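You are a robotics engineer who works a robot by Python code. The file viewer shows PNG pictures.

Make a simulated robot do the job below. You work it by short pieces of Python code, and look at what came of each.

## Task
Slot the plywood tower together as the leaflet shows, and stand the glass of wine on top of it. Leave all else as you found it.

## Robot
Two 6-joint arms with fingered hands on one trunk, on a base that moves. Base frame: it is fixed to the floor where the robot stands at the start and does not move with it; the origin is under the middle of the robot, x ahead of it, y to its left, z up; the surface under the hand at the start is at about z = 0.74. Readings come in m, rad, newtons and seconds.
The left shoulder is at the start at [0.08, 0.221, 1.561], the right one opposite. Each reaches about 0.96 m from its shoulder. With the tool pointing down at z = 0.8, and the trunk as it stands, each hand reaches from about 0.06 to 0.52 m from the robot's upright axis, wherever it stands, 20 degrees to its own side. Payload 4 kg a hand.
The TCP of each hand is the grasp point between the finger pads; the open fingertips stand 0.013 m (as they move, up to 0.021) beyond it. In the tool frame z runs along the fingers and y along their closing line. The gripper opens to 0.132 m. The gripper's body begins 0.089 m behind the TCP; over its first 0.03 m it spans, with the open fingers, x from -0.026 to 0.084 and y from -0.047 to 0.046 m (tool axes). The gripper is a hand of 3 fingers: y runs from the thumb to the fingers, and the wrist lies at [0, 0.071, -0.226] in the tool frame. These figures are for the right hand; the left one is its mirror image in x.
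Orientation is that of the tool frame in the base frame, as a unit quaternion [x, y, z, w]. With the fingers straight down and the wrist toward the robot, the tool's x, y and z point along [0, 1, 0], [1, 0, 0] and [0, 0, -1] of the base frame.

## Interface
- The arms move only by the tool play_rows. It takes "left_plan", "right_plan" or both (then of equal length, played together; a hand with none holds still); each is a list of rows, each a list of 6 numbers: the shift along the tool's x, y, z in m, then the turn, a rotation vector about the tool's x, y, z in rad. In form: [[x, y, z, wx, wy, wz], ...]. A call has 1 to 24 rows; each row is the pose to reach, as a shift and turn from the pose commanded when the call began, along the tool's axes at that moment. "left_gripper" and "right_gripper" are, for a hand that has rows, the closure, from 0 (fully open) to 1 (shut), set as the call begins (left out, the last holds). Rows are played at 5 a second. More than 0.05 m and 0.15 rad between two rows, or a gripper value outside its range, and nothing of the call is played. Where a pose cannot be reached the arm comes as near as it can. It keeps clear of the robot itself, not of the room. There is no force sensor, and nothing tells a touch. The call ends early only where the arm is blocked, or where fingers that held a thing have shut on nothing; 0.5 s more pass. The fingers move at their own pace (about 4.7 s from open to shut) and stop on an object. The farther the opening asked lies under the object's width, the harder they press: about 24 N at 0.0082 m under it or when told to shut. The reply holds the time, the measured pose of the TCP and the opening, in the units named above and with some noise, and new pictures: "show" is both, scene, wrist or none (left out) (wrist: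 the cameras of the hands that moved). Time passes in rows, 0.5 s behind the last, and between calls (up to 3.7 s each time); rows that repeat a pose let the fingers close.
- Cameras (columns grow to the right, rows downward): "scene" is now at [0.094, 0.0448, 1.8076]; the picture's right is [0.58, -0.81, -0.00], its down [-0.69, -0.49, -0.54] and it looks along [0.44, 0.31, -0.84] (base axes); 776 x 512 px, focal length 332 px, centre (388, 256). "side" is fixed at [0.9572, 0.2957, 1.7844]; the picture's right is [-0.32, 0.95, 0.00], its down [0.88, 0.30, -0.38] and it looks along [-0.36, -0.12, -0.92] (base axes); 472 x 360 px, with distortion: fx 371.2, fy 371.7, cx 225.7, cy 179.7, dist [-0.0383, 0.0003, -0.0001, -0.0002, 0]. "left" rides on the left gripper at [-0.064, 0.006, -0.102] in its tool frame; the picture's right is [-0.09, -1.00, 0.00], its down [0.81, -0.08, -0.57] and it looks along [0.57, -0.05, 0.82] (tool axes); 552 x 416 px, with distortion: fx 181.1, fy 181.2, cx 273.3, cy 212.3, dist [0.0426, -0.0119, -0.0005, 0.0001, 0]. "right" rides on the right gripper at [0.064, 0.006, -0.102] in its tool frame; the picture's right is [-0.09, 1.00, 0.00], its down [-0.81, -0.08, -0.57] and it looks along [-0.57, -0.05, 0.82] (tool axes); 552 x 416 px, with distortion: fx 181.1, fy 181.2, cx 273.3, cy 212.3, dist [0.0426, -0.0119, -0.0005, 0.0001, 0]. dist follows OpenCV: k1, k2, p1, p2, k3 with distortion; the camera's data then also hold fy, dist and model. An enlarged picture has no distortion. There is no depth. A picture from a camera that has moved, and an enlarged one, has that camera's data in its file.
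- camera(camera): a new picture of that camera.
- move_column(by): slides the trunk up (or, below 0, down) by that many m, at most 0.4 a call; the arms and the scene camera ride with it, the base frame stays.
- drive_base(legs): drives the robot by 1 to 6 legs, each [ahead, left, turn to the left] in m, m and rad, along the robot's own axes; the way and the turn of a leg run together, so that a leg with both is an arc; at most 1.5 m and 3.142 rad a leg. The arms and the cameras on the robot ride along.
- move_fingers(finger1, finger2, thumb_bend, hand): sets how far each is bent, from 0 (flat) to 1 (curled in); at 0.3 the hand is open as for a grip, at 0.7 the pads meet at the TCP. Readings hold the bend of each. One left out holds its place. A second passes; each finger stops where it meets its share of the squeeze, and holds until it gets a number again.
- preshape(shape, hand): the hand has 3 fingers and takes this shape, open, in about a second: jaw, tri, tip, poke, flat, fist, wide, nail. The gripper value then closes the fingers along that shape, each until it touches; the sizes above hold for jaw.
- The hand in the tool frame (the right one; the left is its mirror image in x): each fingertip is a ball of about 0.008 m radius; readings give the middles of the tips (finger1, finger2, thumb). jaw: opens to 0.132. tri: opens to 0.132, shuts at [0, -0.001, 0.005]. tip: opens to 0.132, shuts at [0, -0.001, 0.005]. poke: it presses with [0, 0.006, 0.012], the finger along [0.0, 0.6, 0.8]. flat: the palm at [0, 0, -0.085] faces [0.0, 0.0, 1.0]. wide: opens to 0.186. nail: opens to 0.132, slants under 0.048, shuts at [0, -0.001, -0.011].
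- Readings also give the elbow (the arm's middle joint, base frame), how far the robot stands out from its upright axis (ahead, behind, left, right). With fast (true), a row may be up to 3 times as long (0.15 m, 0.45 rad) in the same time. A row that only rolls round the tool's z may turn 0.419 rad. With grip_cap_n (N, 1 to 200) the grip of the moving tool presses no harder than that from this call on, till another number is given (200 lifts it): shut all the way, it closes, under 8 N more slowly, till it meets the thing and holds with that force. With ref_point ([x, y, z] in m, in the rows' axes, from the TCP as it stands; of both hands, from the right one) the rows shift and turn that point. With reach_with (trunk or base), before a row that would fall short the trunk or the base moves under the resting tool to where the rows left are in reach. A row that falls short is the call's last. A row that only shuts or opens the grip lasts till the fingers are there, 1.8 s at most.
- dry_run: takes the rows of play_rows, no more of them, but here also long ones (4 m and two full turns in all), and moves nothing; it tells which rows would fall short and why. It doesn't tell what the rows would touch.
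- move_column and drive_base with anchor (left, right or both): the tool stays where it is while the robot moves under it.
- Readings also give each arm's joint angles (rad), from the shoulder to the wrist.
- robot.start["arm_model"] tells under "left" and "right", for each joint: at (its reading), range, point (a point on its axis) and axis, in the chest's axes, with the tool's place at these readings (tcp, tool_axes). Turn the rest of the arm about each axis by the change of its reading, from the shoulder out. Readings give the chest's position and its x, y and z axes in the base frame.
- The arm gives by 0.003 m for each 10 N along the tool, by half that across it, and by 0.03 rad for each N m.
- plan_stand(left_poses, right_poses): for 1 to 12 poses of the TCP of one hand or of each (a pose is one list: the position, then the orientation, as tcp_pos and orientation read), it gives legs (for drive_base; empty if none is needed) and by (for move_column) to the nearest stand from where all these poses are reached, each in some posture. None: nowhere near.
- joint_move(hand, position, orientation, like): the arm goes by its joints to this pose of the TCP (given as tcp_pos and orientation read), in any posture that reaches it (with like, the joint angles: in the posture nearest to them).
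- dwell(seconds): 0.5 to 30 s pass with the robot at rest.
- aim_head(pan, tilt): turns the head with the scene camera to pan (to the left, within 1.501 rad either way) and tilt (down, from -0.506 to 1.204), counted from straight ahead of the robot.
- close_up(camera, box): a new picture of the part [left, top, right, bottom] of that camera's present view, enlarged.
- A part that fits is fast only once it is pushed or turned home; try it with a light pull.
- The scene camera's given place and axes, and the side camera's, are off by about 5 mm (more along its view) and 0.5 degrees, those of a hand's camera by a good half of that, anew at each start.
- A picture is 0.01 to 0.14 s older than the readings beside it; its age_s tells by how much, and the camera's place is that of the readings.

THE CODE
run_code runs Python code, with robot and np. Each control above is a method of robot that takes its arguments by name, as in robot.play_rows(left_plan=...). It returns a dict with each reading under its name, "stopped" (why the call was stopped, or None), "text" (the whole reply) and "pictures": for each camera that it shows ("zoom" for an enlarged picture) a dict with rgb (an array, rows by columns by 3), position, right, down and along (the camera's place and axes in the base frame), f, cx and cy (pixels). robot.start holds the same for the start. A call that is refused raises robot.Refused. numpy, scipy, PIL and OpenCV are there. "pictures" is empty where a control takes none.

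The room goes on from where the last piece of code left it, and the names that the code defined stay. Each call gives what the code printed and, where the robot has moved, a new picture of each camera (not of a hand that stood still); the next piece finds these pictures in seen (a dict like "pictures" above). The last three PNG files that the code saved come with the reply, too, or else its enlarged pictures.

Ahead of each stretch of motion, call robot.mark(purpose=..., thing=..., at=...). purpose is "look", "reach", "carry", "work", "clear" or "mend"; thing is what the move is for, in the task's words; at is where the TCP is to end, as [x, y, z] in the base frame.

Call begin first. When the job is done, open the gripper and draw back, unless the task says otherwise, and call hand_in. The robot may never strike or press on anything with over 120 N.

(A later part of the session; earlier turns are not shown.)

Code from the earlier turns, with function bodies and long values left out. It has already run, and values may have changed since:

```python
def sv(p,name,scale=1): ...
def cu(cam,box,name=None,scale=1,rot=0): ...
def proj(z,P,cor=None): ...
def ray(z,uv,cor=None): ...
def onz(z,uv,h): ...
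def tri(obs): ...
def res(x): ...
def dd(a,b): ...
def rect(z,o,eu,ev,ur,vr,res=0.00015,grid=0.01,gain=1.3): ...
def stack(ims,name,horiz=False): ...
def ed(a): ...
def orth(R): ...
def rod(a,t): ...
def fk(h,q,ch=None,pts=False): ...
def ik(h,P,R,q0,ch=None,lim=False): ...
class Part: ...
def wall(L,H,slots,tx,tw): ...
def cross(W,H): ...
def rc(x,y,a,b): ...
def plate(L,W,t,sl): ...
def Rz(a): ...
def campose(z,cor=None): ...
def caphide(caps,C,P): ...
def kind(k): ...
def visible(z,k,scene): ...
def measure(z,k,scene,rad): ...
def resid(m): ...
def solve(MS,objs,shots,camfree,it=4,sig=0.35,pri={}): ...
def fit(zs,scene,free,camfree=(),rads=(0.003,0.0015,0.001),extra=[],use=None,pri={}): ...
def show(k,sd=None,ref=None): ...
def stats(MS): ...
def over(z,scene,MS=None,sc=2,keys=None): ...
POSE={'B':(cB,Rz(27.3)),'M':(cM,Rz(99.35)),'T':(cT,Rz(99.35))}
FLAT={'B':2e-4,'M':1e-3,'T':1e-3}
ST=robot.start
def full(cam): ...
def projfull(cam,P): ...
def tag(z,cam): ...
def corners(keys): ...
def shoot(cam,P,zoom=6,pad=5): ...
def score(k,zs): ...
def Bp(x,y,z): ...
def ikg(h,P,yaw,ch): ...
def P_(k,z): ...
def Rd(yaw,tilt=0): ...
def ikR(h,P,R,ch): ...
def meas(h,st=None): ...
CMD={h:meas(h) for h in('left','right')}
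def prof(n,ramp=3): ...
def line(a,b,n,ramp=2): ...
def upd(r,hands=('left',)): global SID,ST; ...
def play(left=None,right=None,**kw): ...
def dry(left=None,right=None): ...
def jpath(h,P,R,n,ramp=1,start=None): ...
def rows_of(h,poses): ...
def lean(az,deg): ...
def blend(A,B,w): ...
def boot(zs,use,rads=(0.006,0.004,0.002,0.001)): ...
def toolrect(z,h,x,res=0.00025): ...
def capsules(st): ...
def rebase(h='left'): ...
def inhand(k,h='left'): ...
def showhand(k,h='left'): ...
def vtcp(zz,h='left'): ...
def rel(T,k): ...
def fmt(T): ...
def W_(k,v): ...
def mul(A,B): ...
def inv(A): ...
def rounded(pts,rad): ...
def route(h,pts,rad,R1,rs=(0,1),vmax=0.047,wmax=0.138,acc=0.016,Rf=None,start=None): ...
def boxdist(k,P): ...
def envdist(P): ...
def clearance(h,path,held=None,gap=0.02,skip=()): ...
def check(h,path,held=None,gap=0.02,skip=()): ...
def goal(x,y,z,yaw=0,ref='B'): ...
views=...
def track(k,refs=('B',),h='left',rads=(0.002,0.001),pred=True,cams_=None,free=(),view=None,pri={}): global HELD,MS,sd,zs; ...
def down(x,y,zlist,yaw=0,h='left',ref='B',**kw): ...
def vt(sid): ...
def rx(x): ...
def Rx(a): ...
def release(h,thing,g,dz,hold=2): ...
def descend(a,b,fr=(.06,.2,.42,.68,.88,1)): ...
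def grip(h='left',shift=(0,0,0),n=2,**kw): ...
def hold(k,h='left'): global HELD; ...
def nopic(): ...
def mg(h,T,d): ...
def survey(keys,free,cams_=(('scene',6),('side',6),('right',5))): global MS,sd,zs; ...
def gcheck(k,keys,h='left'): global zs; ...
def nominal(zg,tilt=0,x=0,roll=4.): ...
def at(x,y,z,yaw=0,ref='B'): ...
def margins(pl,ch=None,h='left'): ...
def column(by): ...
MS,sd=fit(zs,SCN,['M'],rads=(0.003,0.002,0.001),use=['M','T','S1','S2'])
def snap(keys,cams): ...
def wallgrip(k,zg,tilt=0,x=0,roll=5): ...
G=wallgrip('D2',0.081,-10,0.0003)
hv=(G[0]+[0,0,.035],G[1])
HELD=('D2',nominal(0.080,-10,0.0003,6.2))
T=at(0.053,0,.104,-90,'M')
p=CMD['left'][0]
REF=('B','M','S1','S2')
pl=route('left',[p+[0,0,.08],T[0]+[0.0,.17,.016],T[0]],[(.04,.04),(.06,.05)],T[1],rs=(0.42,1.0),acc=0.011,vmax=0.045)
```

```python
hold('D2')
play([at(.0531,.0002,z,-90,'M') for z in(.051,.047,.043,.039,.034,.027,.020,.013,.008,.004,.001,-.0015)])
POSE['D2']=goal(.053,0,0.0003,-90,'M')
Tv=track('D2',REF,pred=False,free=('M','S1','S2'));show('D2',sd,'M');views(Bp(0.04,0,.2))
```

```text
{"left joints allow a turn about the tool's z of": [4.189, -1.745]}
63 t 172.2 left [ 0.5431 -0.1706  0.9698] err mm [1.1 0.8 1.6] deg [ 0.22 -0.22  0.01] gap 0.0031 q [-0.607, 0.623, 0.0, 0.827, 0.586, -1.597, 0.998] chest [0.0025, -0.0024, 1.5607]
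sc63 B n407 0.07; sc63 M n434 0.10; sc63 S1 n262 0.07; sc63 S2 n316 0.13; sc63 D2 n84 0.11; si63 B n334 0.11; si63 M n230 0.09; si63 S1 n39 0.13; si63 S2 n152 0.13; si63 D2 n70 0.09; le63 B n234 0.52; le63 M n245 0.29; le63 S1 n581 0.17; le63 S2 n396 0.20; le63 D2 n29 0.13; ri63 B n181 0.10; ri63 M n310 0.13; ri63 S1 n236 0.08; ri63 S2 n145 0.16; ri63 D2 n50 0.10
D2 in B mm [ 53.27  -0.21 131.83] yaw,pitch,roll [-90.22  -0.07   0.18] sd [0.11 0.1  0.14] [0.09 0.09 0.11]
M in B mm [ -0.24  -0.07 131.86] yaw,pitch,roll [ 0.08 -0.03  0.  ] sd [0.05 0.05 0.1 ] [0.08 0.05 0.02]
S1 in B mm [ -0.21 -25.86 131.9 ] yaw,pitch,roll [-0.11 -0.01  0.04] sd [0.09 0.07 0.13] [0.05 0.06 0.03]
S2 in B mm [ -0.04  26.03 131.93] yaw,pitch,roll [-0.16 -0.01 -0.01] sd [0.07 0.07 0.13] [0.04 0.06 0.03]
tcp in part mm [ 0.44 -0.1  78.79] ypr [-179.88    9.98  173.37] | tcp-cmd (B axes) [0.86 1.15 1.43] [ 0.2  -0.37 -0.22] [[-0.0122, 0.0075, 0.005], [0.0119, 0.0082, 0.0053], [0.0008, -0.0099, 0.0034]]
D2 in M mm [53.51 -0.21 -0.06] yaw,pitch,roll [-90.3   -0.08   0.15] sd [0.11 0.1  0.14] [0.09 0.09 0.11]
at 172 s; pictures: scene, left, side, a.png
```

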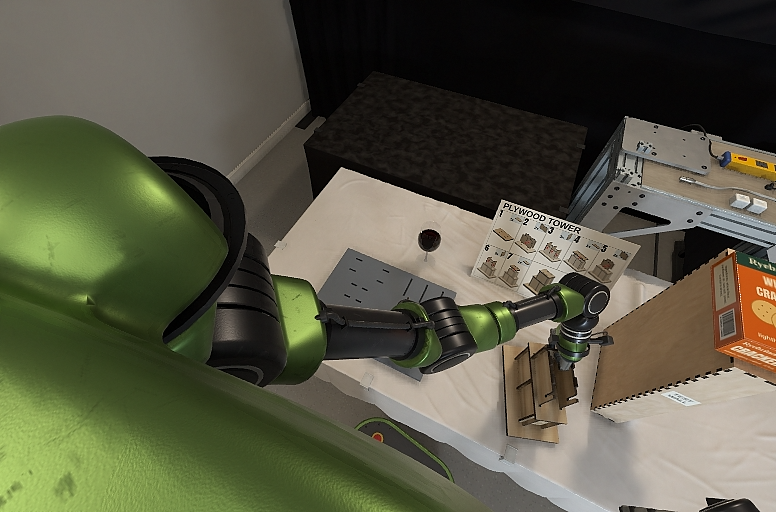

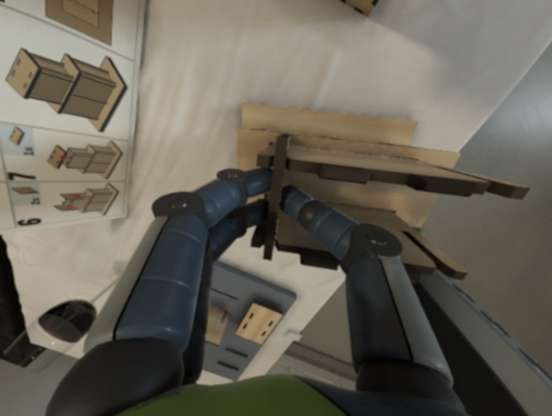

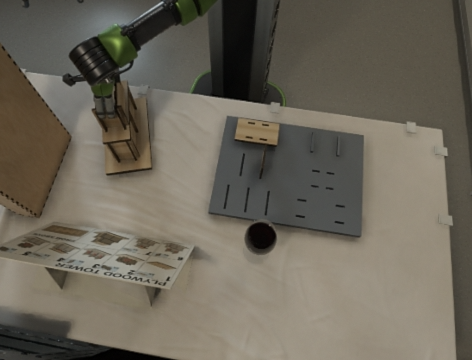

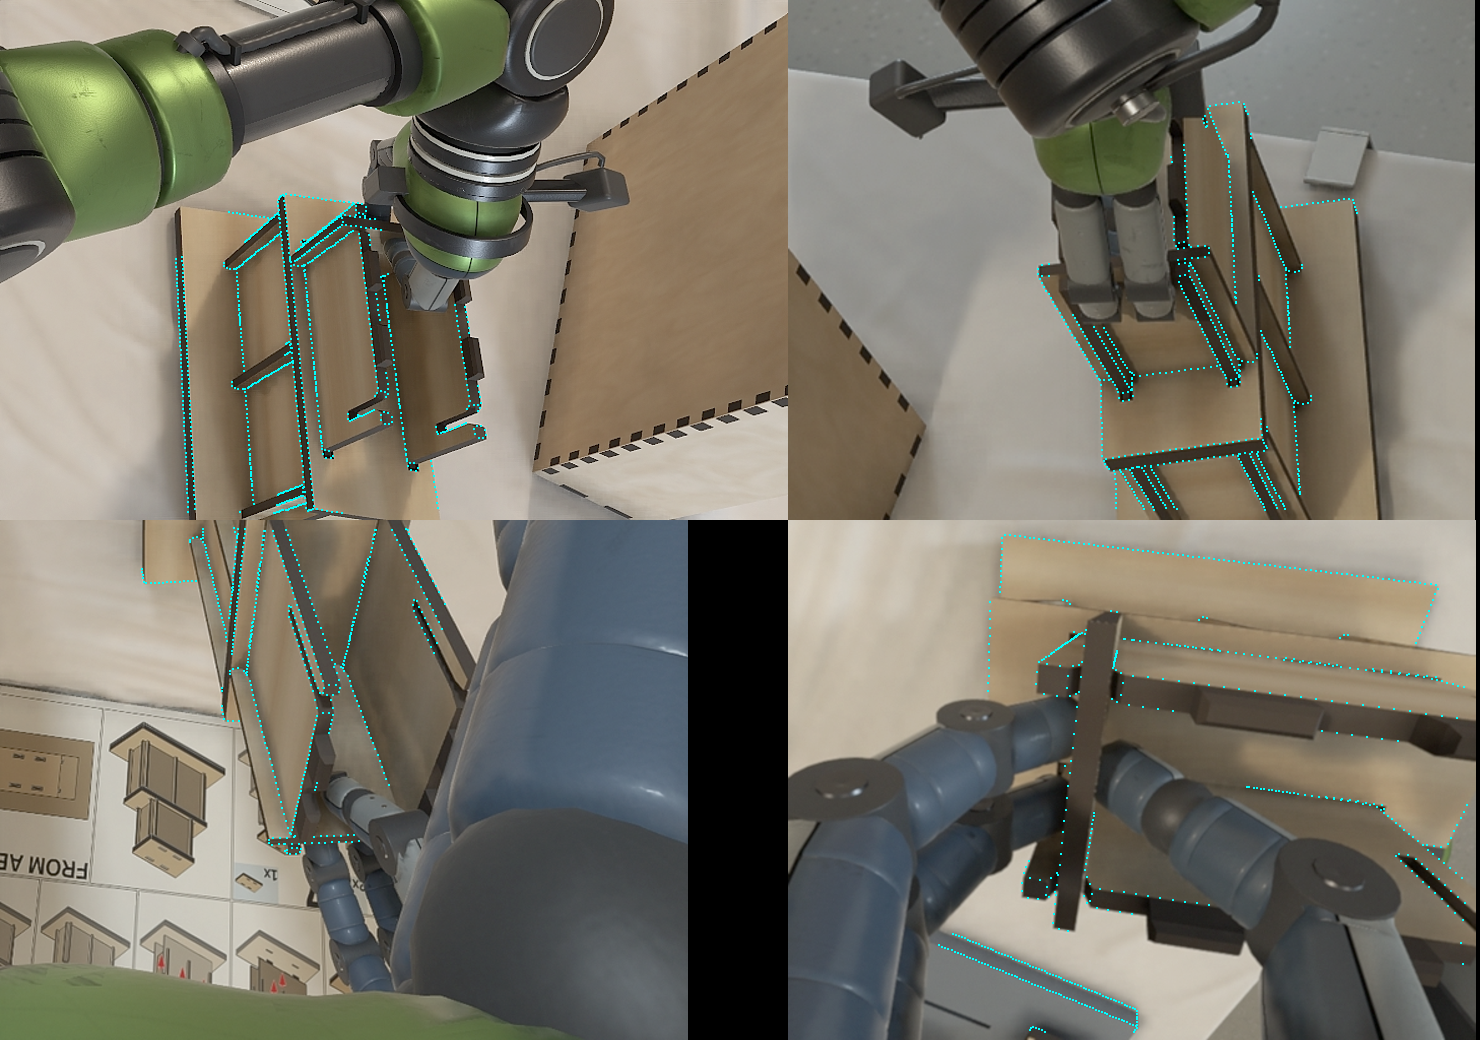

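```python
release('left','first upper cross wall',0.86,0.048)
G=wallgrip('D1',0.081,-2,0.0002);hv=(G[0]+[0,0,.035],G[1])
pl=route('left',[np.r_[.535,-.10,1.018],np.r_[G[0][:2],.905],hv[0]],[(.04,.04),(.07,.035)],G[1],rs=(0.05,0.9))+descend(hv,G,(.08,.3,.6,.85,1))
if check('left',pl,None,0.018) and len(pl)<=24 and ST['left_finger_gap']>0.016:
    robot.mark(purpose='reach',thing='second upper cross wall',at=list(G[0]))
    play(pl)
    survey(['B','M','S1','S2','D2'],['M','S1','S2','D2'])
    Tv=gcheck('D1',['D1','T']);nopic()
```

```text
{"left joints allow a turn about the tool's z of": [4.189, -1.745]}
64 t 174.7 left [ 0.5421 -0.1704  1.0167] err mm [0.1 1.  0.5] deg [ 0.33 -0.29 -0.13] gap 0.0196 q [-0.607, 0.59, 0.0, 1.021, 0.593, -1.731, 1.089] chest [0.0026, -0.0023, 1.5607]
20 rows; min margin 0.19
clear 16S2* 13S2* 16S2* 39D2* 70D2* 95D2* 117D2* 139D2* 162D1* 130D1* 97D1* 67D1* 43D1* 23D1* 16D1* 14D1* 9D1* 6D1* 6D1* 6D1*
every row is in reach
{"left joints allow a turn about the tool's z of": [4.712, -1.222]}
65 t 179.9 left [0.4714 0.2471 0.8292] err mm [-1.1  1.4 -0.1] deg [ 0.21  0.   -0.1 ] gap 0.0196 q [0.195, 0.065, 0.0, 1.234, 0.627, -1.339, 1.361] chest [0.0018, -0.0002, 1.5612]
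M in B mm [ -0.22  -0.05 131.85] yaw,pitch,roll [ 0.08 -0.05  0.02] sd [0.05 0.05 0.1 ] [0.08 0.06 0.02]
S1 in B mm [ -0.16 -25.92 131.73] yaw,pitch,roll [-0.13  0.01  0.06] sd [0.1  0.09 0.13] [0.06 0.07 0.03]
S2 in B mm [ -0.06  26.04 131.64] yaw,pitch,roll [-0.15  0.09  0.06] sd [0.09 0.09 0.15] [0.07 0.08 0.03]
D2 in B mm [ 53.26  -0.17 131.72] yaw,pitch,roll [-90.24   0.04   0.07] sd [0.11 0.1  0.11] [0.09 0.08 0.1 ]
le65 D1 n116 0.14; le65 T n288 0.13
tcp in D1 mm [-0.22  0.7  80.7 ] ypr [179.8    2.07 174.76] [0.09 0.21 0.22 1.09 0.64 0.82]
at 180 s; pictures: scene, left, side, a.png
```

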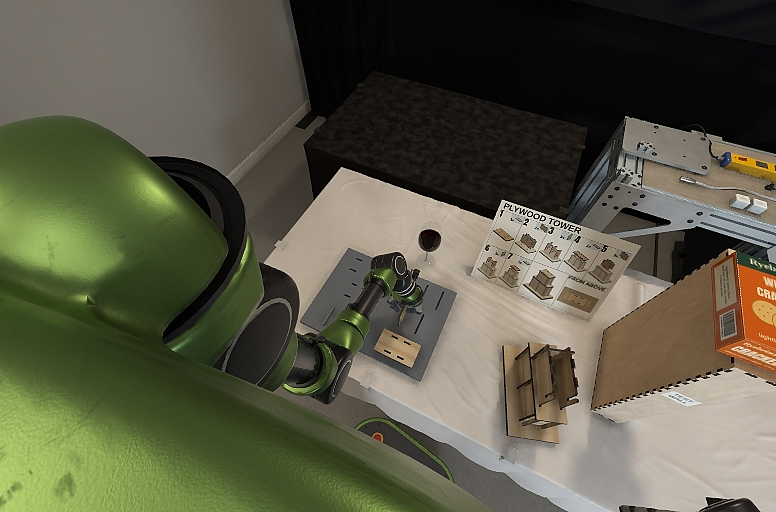

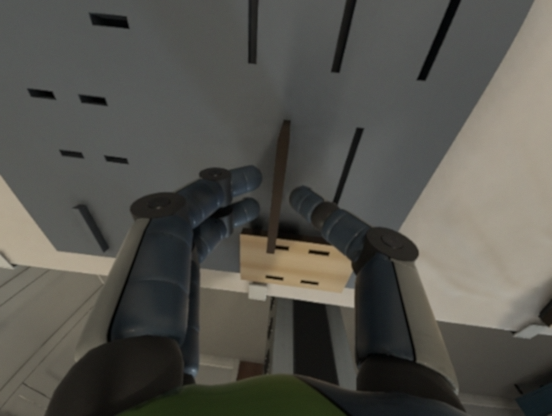

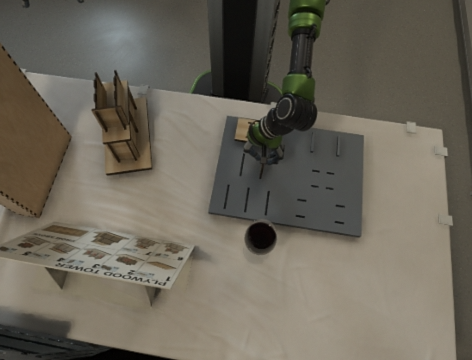

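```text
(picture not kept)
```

```python
grip(shift=POSE['D1'][1]@[0,-.0008,0],n=3);print(ST['left_fingertips'])
FLAT.pop('D1');HELD=('D1',nominal(0.0795,-2,0.0002,6.3))
T=at(-0.053,-.0005,.104,-90,'M');p=CMD['left'][0];REF=('B','M','S1','S2','D2')
pl=route('left',[p+[0,0,.07],T[0]+[0.02,.17,.018],T[0]],[(.035,.04),(.06,.05)],T[1],rs=(0.45,1.0),acc=0.011,vmax=0.045)
if check('left',pl,HELD,0.006) and len(pl)<=24:
    robot.mark(purpose='carry',thing='second upper cross wall',at=list(at(-.053,0,0,-90,'M')[0]))
    play(pl)
    Tv=track('D1',REF,rads=(0.004,0.002,0.001));show('D1',sd,'M');views(Bp(-0.04,0,.23))
else: margins(pl)
```

```text
{"left joints allow a turn about the tool's z of": [4.712, -1.222]}
66 t 181.6 left [0.4734 0.2463 0.8283] err mm [ 0.7  1.3 -1. ] deg [ 0.33  0.01 -0.1 ] gap 0.0046 q [0.192, 0.065, 0.0, 1.234, 0.627, -1.335, 1.365] chest [0.0018, -0.0001, 1.5612]
[[-0.0119, 0.0085, 0.0052], [0.0124, 0.0081, 0.0048], [0.0006, -0.0087, 0.0034]]
20 rows; min margin 0.08
clear 0Y 3Y 23Y 44T 65T 86T 109T 138T 158D2* 147D2 118D2 92D2 70D2 49D2 29S2 14S2 11S2 8S2 6S1 6S1
every row is in reach
{"left joints allow a turn about the tool's z of": [0.175, -1.571]}
67 t 186.9 left [ 0.4463 -0.2182  1.0746] err mm [-1.   0.9  0.3] deg [-0.2  -0.07 -0.03] gap 0.0047 q [-0.796, 0.56, 0.0, 1.25, 0.606, -1.901, 1.435] chest [0.0023, -0.0015, 1.56]
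sc67 B n234 0.07; sc67 M n255 0.10; sc67 S1 n154 0.09; sc67 S2 n181 0.12; sc67 D1 n268 0.11; si67 B n730 0.26; si67 M n767 0.15; si67 S1 n540 0.10; si67 S2 n605 0.16; si67 D1 n244 0.18; si67 D2 n252 0.25; le67 B n195 0.31; le67 M n168 0.52; le67 S1 n281 0.20; le67 S2 n184 0.20; le67 D2 n180 0.11; le67 D1 n56 0.19; ri67 B n288 0.10; ri67 M n646 0.11; ri67 S1 n525 0.10; ri67 S2 n295 0.10; ri67 D2 n113 0.07; ri67 D1 n315 0.09
D1 in B mm [-55.17  -0.1  234.45] yaw,pitch,roll [-89.93  -0.04  -0.42] sd [0.04 0.04 0.05] [0.05 0.04 0.06]
tcp in part mm [-0.18  0.18 79.99] ypr [179.87   2.05 173.27] | tcp-cmd (B axes) [-0.44  1.02 -0.86] [-0.12  0.03 -0.13] [[-0.0119, 0.0085, 0.0052], [0.0124, 0.0081, 0.0048], [0.0006, -0.0087, 0.0034]]
D1 in M mm [-54.86   0.05 102.65] yaw,pitch,roll [-90.01  -0.06  -0.46] sd [0.04 0.04 0.05] [0.05 0.04 0.06]
at 187 s; pictures: scene, left, side, a.png
```

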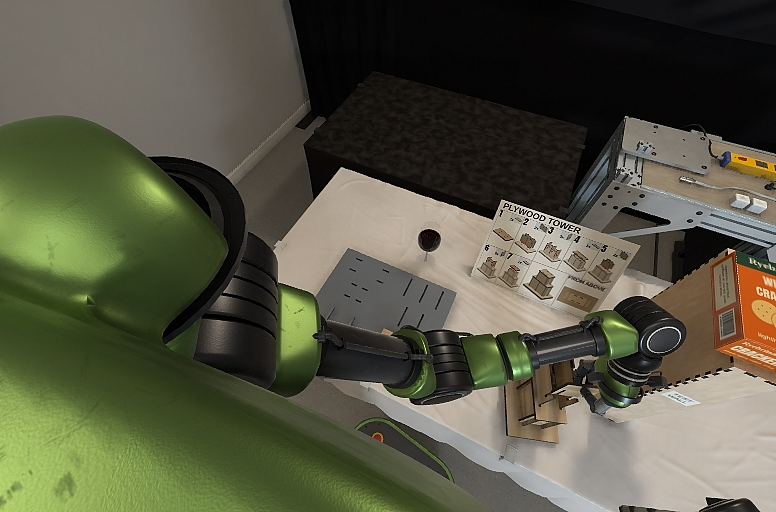

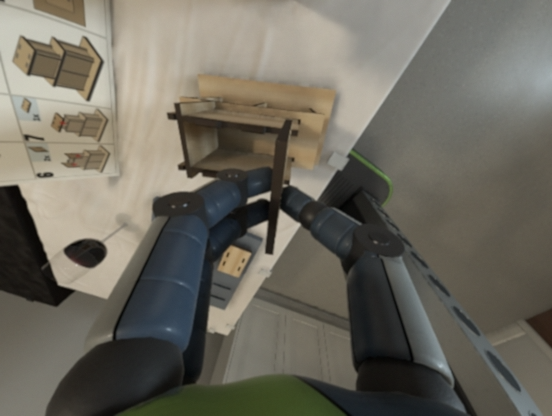

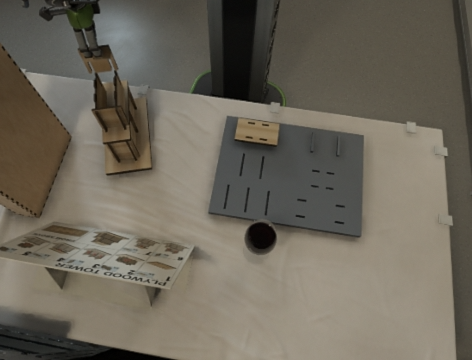

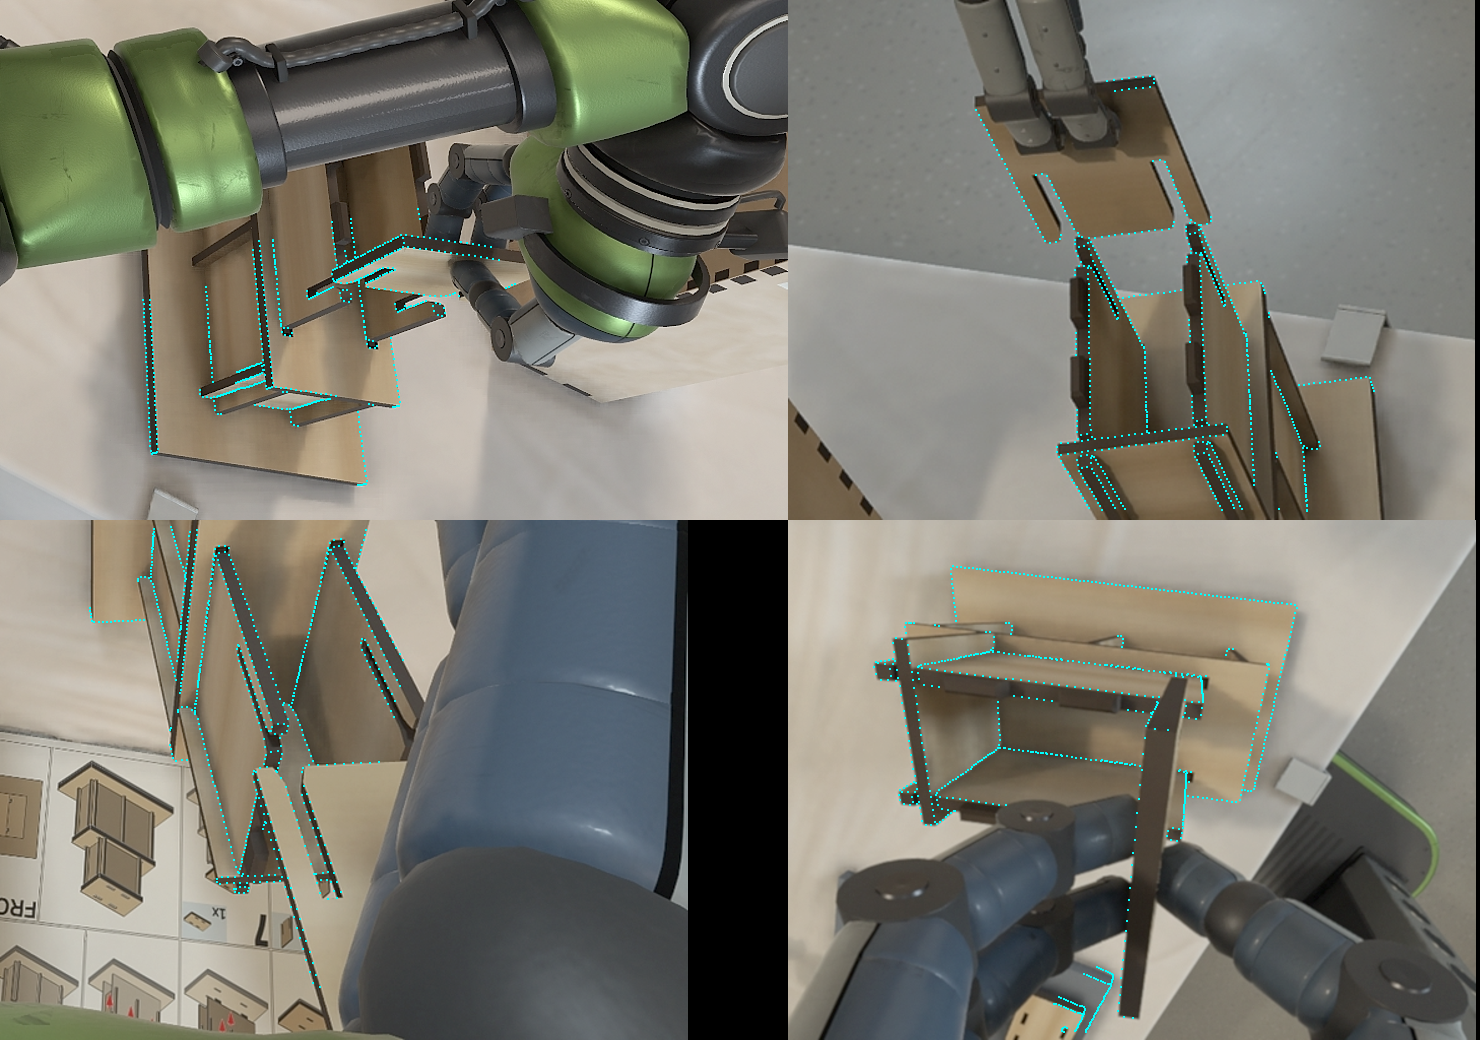

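```python
hold('D1')
robot.mark(purpose='work',thing='second upper cross wall into the short walls',at=list(at(-.053,0,0,-90,'M')[0]))
play(line(CMD['left'],at(-.0533,.0003,.096,-90,'M'),2,1)+[at(-.0533,.0003,z,-90,'M') for z in(.092,.087,.081,.073,.065,.058,.053)])
Tv=track('D1',REF,free=('S1','S2'));show('D1',sd,'M');nopic()
e=rel(POSE['D1'],'M')[0]
if e[2]<0.055 and abs(e[1])<.002 and abs(e[0]+.053)<.002:
    hold('D1')
    play([at(-.0529,.0003,z,-90,'M') for z in(.051,.047,.043,.039,.034,.027,.020,.013,.008,.004,.001,-.0015)])
    POSE['D1']=goal(-.053,0,0.0003,-90,'M')
    Tv=track('D1',REF,pred=False,free=('M','S1','S2'));show('D1',sd,'M');views(Bp(-0.03,0,.2))
```

```text
{"left joints allow a turn about the tool's z of": [0.524, -1.571]}
68 t 189.9 left [ 0.4471 -0.2177  1.0244] err mm [-1.   0.8 -0.3] deg [-0.04 -0.08  0.08] gap 0.0049 q [-0.798, 0.552, 0.0, 1.121, 0.576, -1.785, 1.354] chest [0.0022, -0.0015, 1.56]
sc68 B n227 0.06; sc68 M n254 0.10; sc68 S1 n42 0.09; sc68 S2 n129 0.13; sc68 D1 n225 0.06; si68 B n901 0.17; si68 M n859 0.11; si68 S1 n422 0.10; si68 S2 n557 0.12; si68 D2 n309 0.86; si68 D1 n173 0.13; le68 B n436 0.29; le68 M n283 0.49; le68 S1 n585 0.27; le68 S2 n193 0.12; le68 D2 n277 0.21; le68 D1 n112 0.08; ri68 B n368 0.12; ri68 M n593 0.10; ri68 S1 n406 0.10; ri68 S2 n232 0.08; ri68 D2 n65 0.15; ri68 D1 n197 0.09
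D1 in B mm [-53.08   1.26 184.54] yaw,pitch,roll [-89.65   0.4    0.4 ] sd [0.05 0.05 0.06] [0.05 0.05 0.05]
S1 in B mm [ -0.18 -25.88 131.9 ] yaw,pitch,roll [-0.12  0.03  0.02] sd [0.06 0.05 0.07] [0.04 0.05 0.02]
S2 in B mm [ -0.24  25.92 132.1 ] yaw,pitch,roll [-0.36  0.03 -0.02] sd [0.06 0.07 0.09] [0.06 0.05 0.02]
tcp in part mm [ 0.04  0.34 80.46] ypr [179.61   2.33 173.59] | tcp-cmd (B axes) [-0.28  1.36 -0.66] [-0.    0.   -0.12] [[-0.0125, 0.0071, 0.0046], [0.0119, 0.0063, 0.0037], [0.0005, -0.0109, 0.0032]]
D1 in M mm [-52.82   1.4   52.74] yaw,pitch,roll [-89.72   0.38   0.36] sd [0.05 0.05 0.06] [0.05 0.05 0.05]
{"left joints allow a turn about the tool's z of": [1.047, -1.571]}
69 t 192.5 left [ 0.4494 -0.2171  0.9718] err mm [0.7 1.7 1.4] deg [ 0.46 -0.22  0.36] gap 0.005 q [-0.794, 0.572, 0.0, 0.93, 0.562, -1.644, 1.26] chest [0.002, -0.0016, 1.56]
sc69 B n221 0.06; sc69 M n219 0.09; sc69 S1 n6 0.24; sc69 S2 n124 0.07; sc69 D1 n199 0.06; si69 B n333 0.12; si69 M n229 0.11; si69 S1 n106 0.12; si69 S2 n177 0.08; si69 D2 n93 0.14; si69 D1 n25 0.24; le69 B n235 0.52; le69 M n278 0.14; le69 S1 n400 0.20; le69 S2 n74 0.14; le69 D2 n172 0.12; le69 D1 n58 0.14; ri69 B n183 0.10; ri69 M n265 0.07; ri69 S1 n189 0.12; ri69 S2 n78 0.06; ri69 D1 n190 0.10; ri69 D2 n36 0.09
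D1 in B mm [-52.55   0.48 131.74] yaw,pitch,roll [-89.91   0.07   0.  ] sd [0.07 0.07 0.11] [0.06 0.06 0.07]
M in B mm [ -0.25  -0.05 131.85] yaw,pitch,roll [ 0.08 -0.01  0.07] sd [0.05 0.04 0.07] [0.1  0.06 0.02]
S1 in B mm [  0.17 -26.05 131.7 ] yaw,pitch,roll [-0.21  0.07 -0.13] sd [0.08 0.07 0.11] [0.05 0.07 0.03]
S2 in B mm [  0.08  25.91 131.78] yaw,pitch,roll [-0.33  0.06  0.01] sd [0.08 0.09 0.09] [0.06 0.06 0.03]
tcp in part mm [-0.11  0.4  79.83] ypr [179.83   2.01 173.25] | tcp-cmd (B axes) [0.41 1.74 0.14] [ 0.36 -0.3   0.12] [[-0.0117, 0.0067, 0.0044], [0.0119, 0.0063, 0.0037], [0.0005, -0.0109, 0.0032]]
D1 in M mm [-52.3   0.6  -0.1] yaw,pitch,roll [-89.99   0.01  -0.01] sd [0.07 0.07 0.11] [0.06 0.06 0.07]
at 193 s; pictures: scene, left, side, a.png
```

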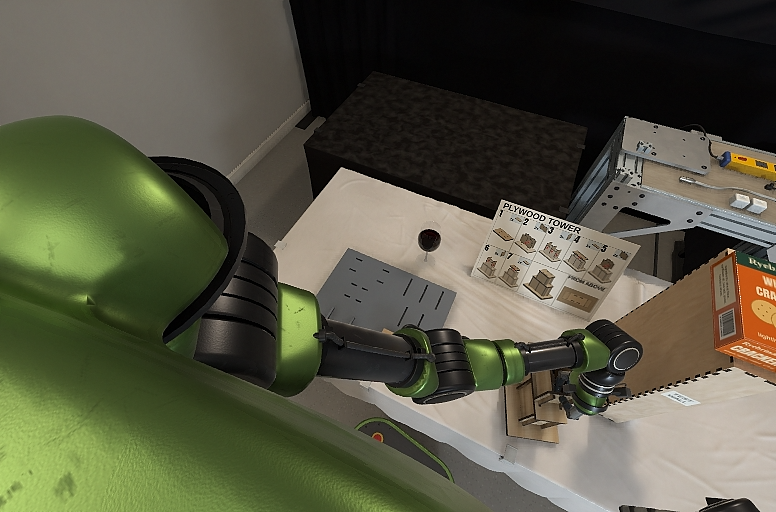

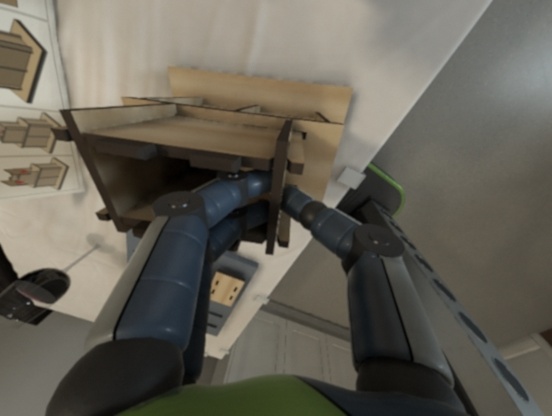

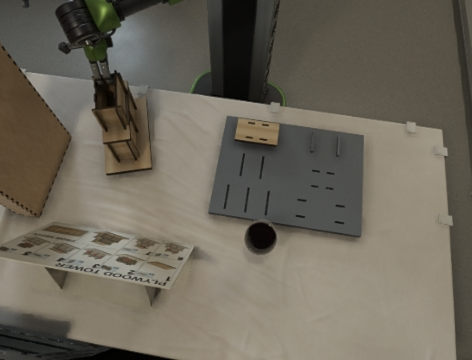

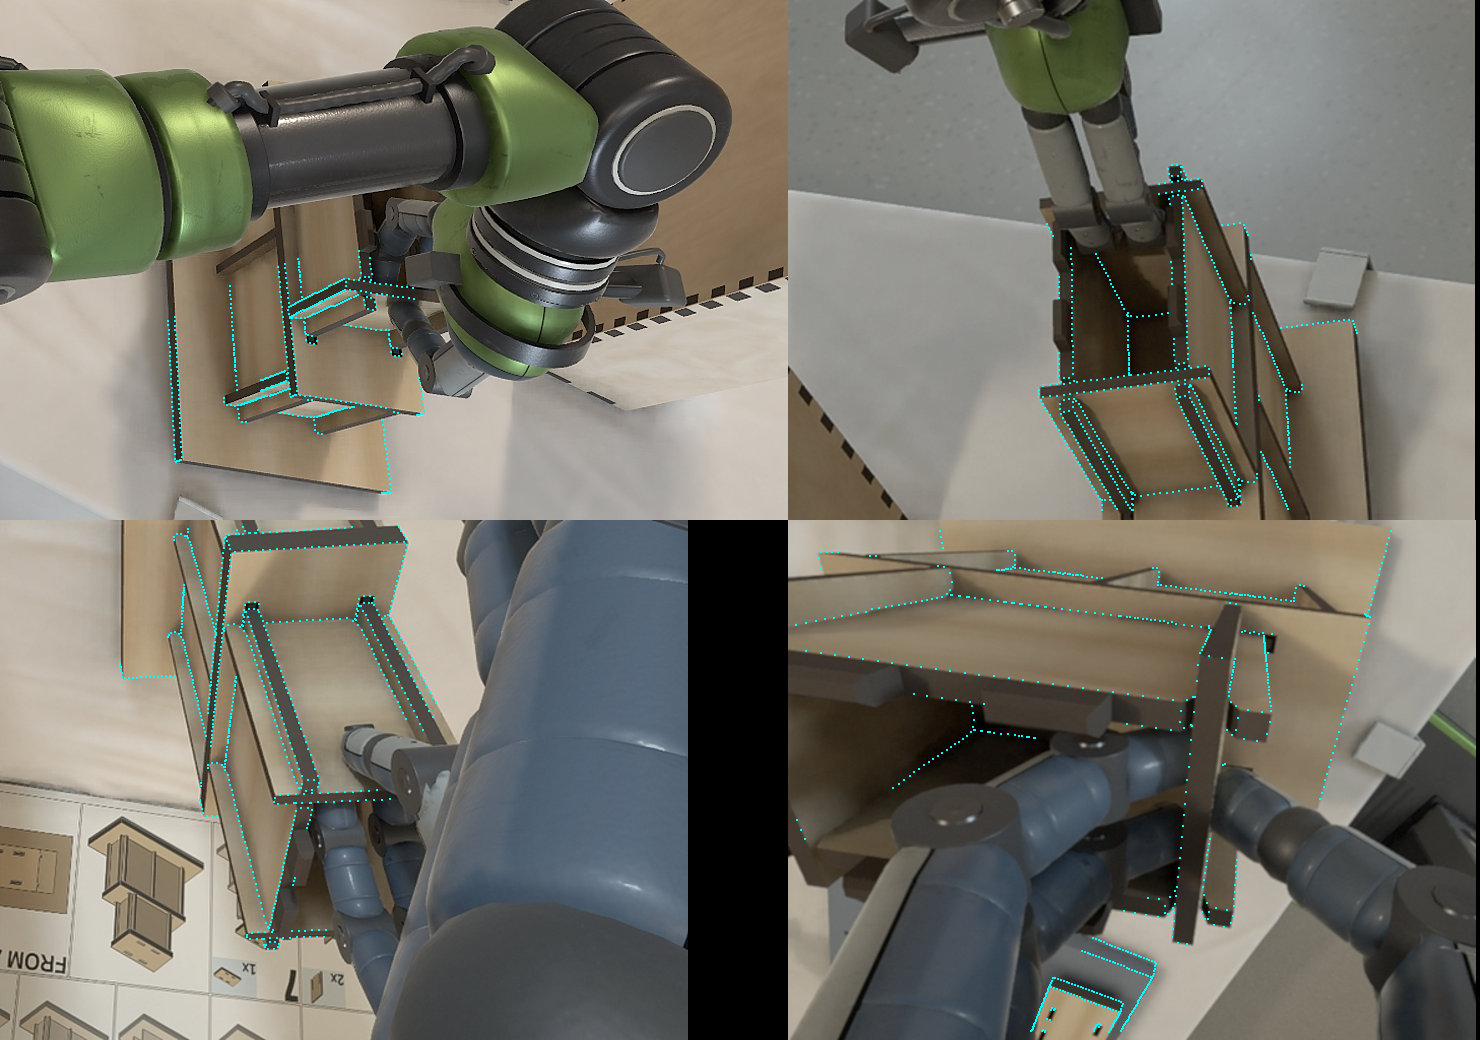

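```python
release('left','second upper cross wall',0.86,0.05)
POSE['T']=mul(POSE['T'],(np.zeros(3),Rz(180)))
HT=(np.array([0,-0.0012,-0.001]),Rd(90)@Rx(-1.2))
G=mul(POSE['T'],HT);hv=(G[0]+[0,0,.03],G[1])
pl=route('left',[np.r_[.425,-.13,1.015],np.r_[.375,.09,.83],hv[0]],[(.04,.04),(.08,.06)],G[1],rs=(0.35,1))+descend(hv,G,(.08,.3,.6,.85,1))
if check('left',pl,None,0.09) and len(pl)<=24 and ST['left_finger_gap']>0.016:
    robot.mark(purpose='reach',thing='top deck',at=list(G[0]))
    play(pl,left_gripper=0.31)
    UP=['B','M','S1','S2','D2','D1']
    survey(UP,UP[1:])
    Tv=gcheck('T',['T']);nopic()
else: margins(pl)
```

```text
{"left joints allow a turn about the tool's z of": [0.524, -1.571]}
70 t 195.0 left [ 0.4481 -0.2173  1.0189] err mm [-0.6  1.5 -1.5] deg [ 0.46 -0.22  0.36] gap 0.0188 q [-0.796, 0.55, 0.0, 1.107, 0.574, -1.775, 1.344] chest [0.0021, -0.0015, 1.5599]
19 rows; min margin 0.09
clear 24S2* 23S2* 22S2* 40S2* 67D2* 91S2* 95S2* 113D1* 91T* 52T* 31T* 24T* 21T* 20T* 18T* 13T* 8T* 6T* 6T*
every row is in reach
{"left joints allow a turn about the tool's z of": [3.142, -2.618]}
71 t 200.0 left [0.3671 0.1993 0.7815] err mm [-0.2  0.4  0.4] deg [ 0.07 -0.1   0.14] gap 0.0917 q [-0.03, 0.052, 0.0, 1.079, 0.122, -1.796, 0.178] chest [0.0017, 0.0005, 1.5599]
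M in B mm [ -0.19  -0.03 131.86] yaw,pitch,roll [ 0.09 -0.06  0.03] sd [0.05 0.05 0.1 ] [0.09 0.06 0.02]
S1 in B mm [  0.29 -25.91 131.72] yaw,pitch,roll [-0.19 -0.01  0.06] sd [0.11 0.1  0.13] [0.07 0.08 0.03]
S2 in B mm [  0.01  25.9  131.69] yaw,pitch,roll [-0.35  0.13  0.02] sd [0.1  0.1  0.18] [0.07 0.09 0.03]
D2 in B mm [ 53.29  -0.11 131.7 ] yaw,pitch,roll [-90.24   0.04  -0.01] sd [0.11 0.1  0.11] [0.09 0.09 0.1 ]
D1 in B mm [-52.49   0.49 131.66] yaw,pitch,roll [-89.91   0.07   0.02] sd [0.07 0.07 0.11] [0.06 0.05 0.06]
le71 T n304 0.09
tcp in T mm [-1.35 -0.77 -1.66] ypr [-179.98   -0.11  178.76] [0.19 0.13 0.05 1.03 1.5  1.09]
at 200 s; pictures: scene, left, side, a.png
```

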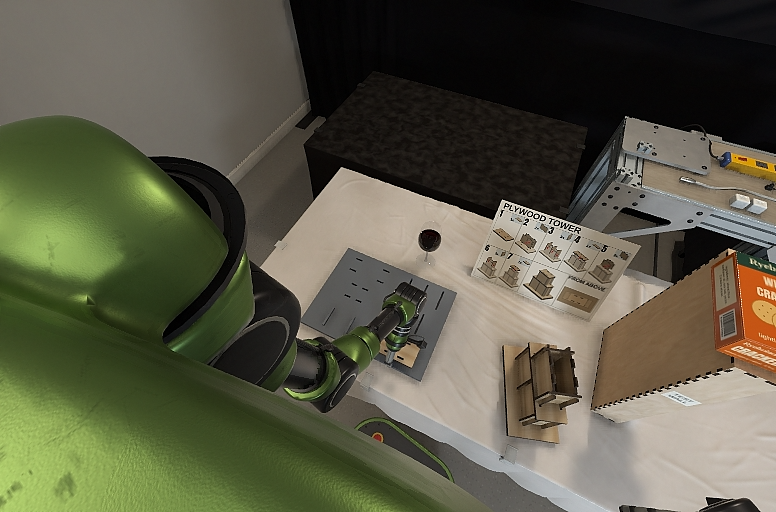

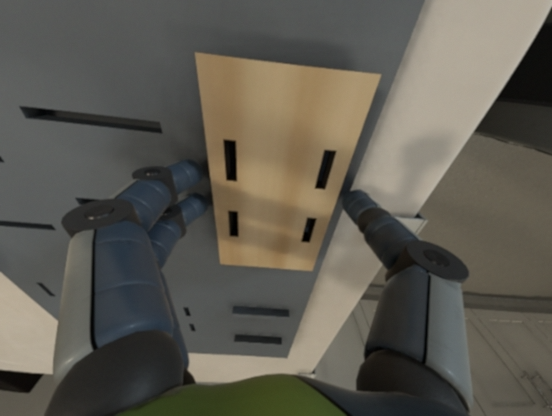

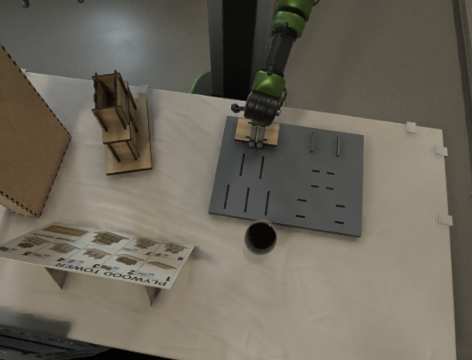

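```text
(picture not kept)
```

```python
grip(shift=POSE['T'][1]@[0.001,-.0003,0.0003],n=3);print(ST['left_fingertips'])
FLAT.pop('T');HELD=('T',inv((np.array([-0.0003,-0.0014,-0.0016]),Rd(90)@Rx(-1.35))))
T=at(0.0002,-.0008,.102+.021,-.3,'M');p=CMD['left'][0]
pl=route('left',[p+[0,0,.04],np.r_[.40,.09,.86],np.r_[.445,-.04,1.04],T[0]],[(.018,.03),(.04,.05),(.05,.04)],T[1],rs=(0.06,.95),wmax=0.14,vmax=0.046)
if check('left',pl,HELD,0.072) and len(pl)<=24 and 0.066<ST['left_finger_gap']<0.077:
    robot.mark(purpose='carry',thing='top deck',at=list(at(0,0,.102,0,'M')[0]))
    play(pl)
    Tv=track('T',UP,rads=(0.004,0.002,0.001));show('T',sd,'M');views(Bp(0,0,.22),zooms=(('scene',4),('side',3.5),('right',3),('left',1.5)))
else: margins(pl)
```

```text
{"left joints allow a turn about the tool's z of": [3.142, -2.618]}
72 t 201.1 left [0.3668 0.1982 0.781 ] err mm [-0.4  0.3 -0.4] deg [ 0.07 -0.1   0.21] gap 0.0735 q [-0.031, 0.052, 0.0, 1.08, 0.124, -1.798, 0.18] chest [0.0017, 0.0005, 1.5599]
[[-0.0117, 0.043, 0.0053], [0.0118, 0.0431, 0.0054], [-0.0002, -0.0468, 0.0038]]
18 rows; min margin 0.06
clear 12Y* 27Y* 49Y* 67Y* 82Y* 102Y* 125Y* 130D2 112D2 97D2 84D2 75D2 63D2 42S2 22S2* 16S1* 13S1* 12S2
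every row is in reach
{"left joints allow a turn about the tool's z of": [2.094, -0.175]}
73 t 205.4 left [ 0.4941 -0.1939  1.0102] err mm [-1.5  2.  -2. ] deg [ 0.15 -0.   -0.03] gap 0.0691 q [-0.749, 0.396, 0.0, 1.311, 0.246, -1.077, 2.742] chest [0.0031, -0.0005, 1.5601]
sc73 B n297 0.08; sc73 M n262 0.10; sc73 S1 n68 0.10; sc73 S2 n153 0.12; sc73 D1 n208 0.05; sc73 T n276 0.12; si73 B n467 0.13; si73 M n406 0.09; si73 S1 n119 0.10; si73 S2 n194 0.17; si73 D2 n149 0.17; si73 D1 n12 0.33; si73 T n237 0.11; le73 B n79 0.10; le73 M n29 0.52; le73 T n264 0.20; le73 S2 n5 0.34; le73 D1 n8 0.35; ri73 B n188 0.09; ri73 M n451 0.09; ri73 S1 n231 0.08; ri73 S2 n96 0.04; ri73 D1 n242 0.08; ri73 D2 n36 0.07; ri73 T n108 0.08
T in B mm [  0.45  -1.22 252.79] yaw,pitch,roll [-0.18 -0.19 -0.55] sd [0.04 0.03 0.05] [0.07 0.06 0.03]
tcp in part mm [-0.71  0.13 -1.88] ypr [179.73  -0.12 177.92] | tcp-cmd (B axes) [ 0.17  1.19 -2.35] [ 0.15 -0.   -0.24] [[-0.0117, 0.043, 0.0053], [0.0118, 0.0431, 0.0054], [-0.0004, -0.0438, 0.0044]]
T in M mm [  0.77  -1.13 120.93] yaw,pitch,roll [-0.27 -0.12 -0.58] sd [0.04 0.03 0.05] [0.07 0.06 0.03]
at 205 s; pictures: scene, left, side, a.png
```

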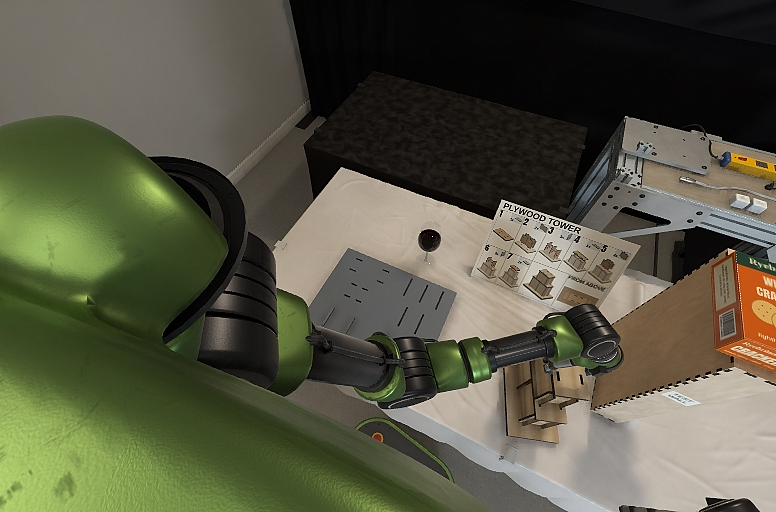

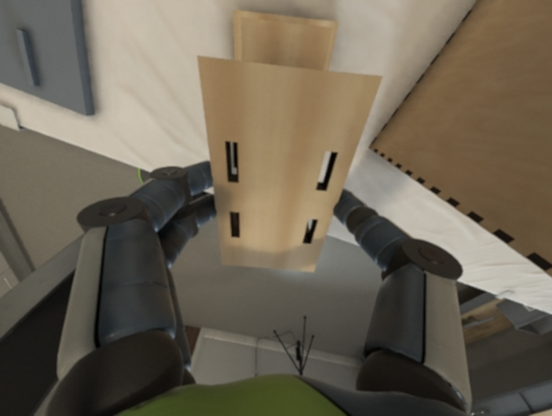

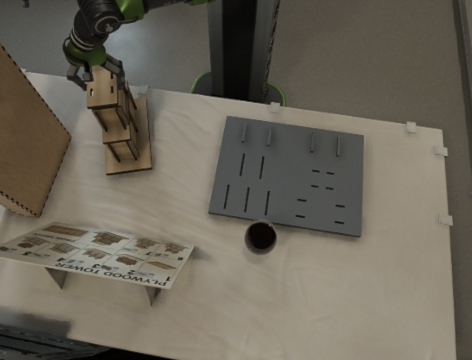

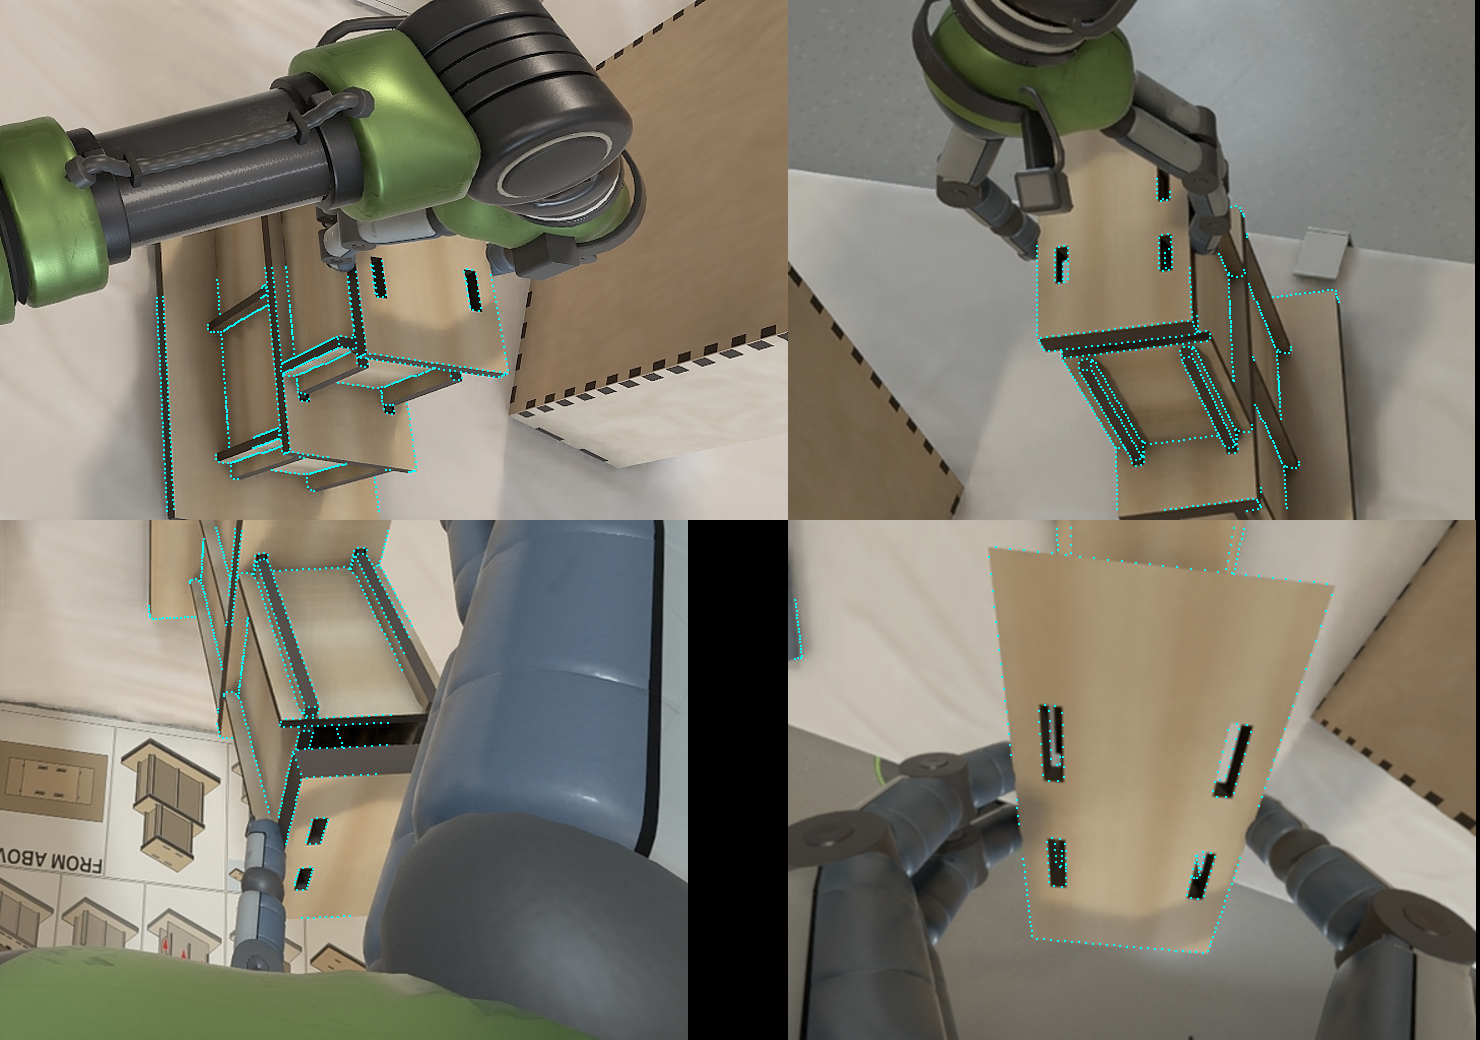

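```python
hold('T')
robot.mark(purpose='work',thing='top deck onto the tabs',at=list(at(0,0,.234)[0]))
play(line(CMD['left'],at(.0002,-.0001,.247,-.27),2,1)+[at(.0002,-.0001,z,-.27) for z in(.2445,.243)])
Tv=track('T',UP);nopic()
e=rel(POSE['T'],'B')[0]
if abs(e[0]-.0002)<.001 and abs(e[1])<.001:
    hold('T')
    play([at(.0002,0,z,-.27) for z in(e[2]-.0012,.2405,.238,.2355,.233,.2312)])
    POSE['T']=goal(.0002,0,.234,-.27)
    Tv=track('T',UP,pred=False,free=['M']);show('T',sd,'M');views(Bp(0,0,.21),zooms=(('scene',4),('side',3.5),('right',3),('left',1.5)))
```

```text
{"left joints allow a turn about the tool's z of": [1.92, -0.175]}
74 t 207.2 left [ 0.4946 -0.1943  1.002 ] err mm [-0.2  0.7 -0.4] deg [ 0.1   0.02 -0.07] gap 0.0691 q [-0.75, 0.401, 0.0, 1.283, 0.246, -1.061, 2.737] chest [0.0033, -0.0009, 1.5601]
sc74 B n293 0.06; sc74 M n269 0.09; sc74 S1 n72 0.10; sc74 S2 n128 0.19; sc74 D1 n204 0.11; sc74 T n277 0.09; si74 B n473 0.14; si74 M n405 0.10; si74 S1 n111 0.11; si74 S2 n188 0.21; si74 D2 n101 0.14; si74 D1 n10 0.33; si74 T n270 0.07; le74 B n80 0.09; le74 M n35 0.47; le74 T n255 0.18; le74 D1 n4 0.35; ri74 B n207 0.10; ri74 M n469 0.09; ri74 S1 n225 0.08; ri74 S2 n109 0.04; ri74 D1 n290 0.12; ri74 D2 n34 0.08; ri74 T n144 0.14
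T in B mm [  0.02  -0.86 244.14] yaw,pitch,roll [-0.25 -0.15  0.05] sd [0.04 0.03 0.05] [0.07 0.06 0.03]
tcp in part mm [-0.7   0.15 -1.88] ypr [179.73  -0.2  177.95] | tcp-cmd (B axes) [-0.    0.47 -1.2 ] [ 0.16 -0.08 -0.22] [[-0.0117, 0.043, 0.0053], [0.0118, 0.0431, 0.0054], [-0.0004, -0.0438, 0.0044]]
{"left joints allow a turn about the tool's z of": [1.745, -0.175]}
75 t 208.7 left [ 0.4953 -0.193   0.9914] err mm [0.7 1.1 1.9] deg [ 0.12 -0.22 -0.05] gap 0.0688 q [-0.749, 0.398, 0.0, 1.255, 0.251, -1.03, 2.726] chest [0.0027, -0.0008, 1.5602]
sc75 B n291 0.07; sc75 M n266 0.10; sc75 S1 n49 0.30; sc75 S2 n118 0.30; sc75 D1 n196 0.19; sc75 T n265 0.08; si75 B n491 0.20; si75 M n401 0.10; si75 S1 n92 0.05; si75 S2 n185 0.36; si75 D2 n107 0.25; si75 T n263 0.09; le75 B n80 0.06; le75 M n27 0.54; le75 T n223 0.16; ri75 B n182 0.10; ri75 M n246 0.07; ri75 S1 n116 0.16; ri75 S2 n64 0.11; ri75 D1 n134 0.13; ri75 D2 n17 0.09; ri75 T n114 0.06
T in B mm [  0.29   0.19 233.88] yaw,pitch,roll [-0.24 -0.1  -0.01] sd [0.04 0.04 0.08] [0.08 0.06 0.04]
M in B mm [ -0.13  -0.03 131.93] yaw,pitch,roll [ 0.08 -0.09  0.01] sd [0.04 0.03 0.08] [0.09 0.06 0.02]
tcp in part mm [-0.69  0.19 -2.11] ypr [179.74  -0.11 178.04] | tcp-cmd (B axes) [0.09 0.7  1.26] [ 0.06 -0.26 -0.18] [[-0.0117, 0.043, 0.0053], [0.0118, 0.0431, 0.0054], [-0.0004, -0.0438, 0.0044]]
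T in M mm [  0.58   0.24 101.95] yaw,pitch,roll [-0.32 -0.01 -0.02] sd [0.04 0.04 0.08] [0.08 0.06 0.04]
at 209 s; pictures: scene, left, side, a.png
```

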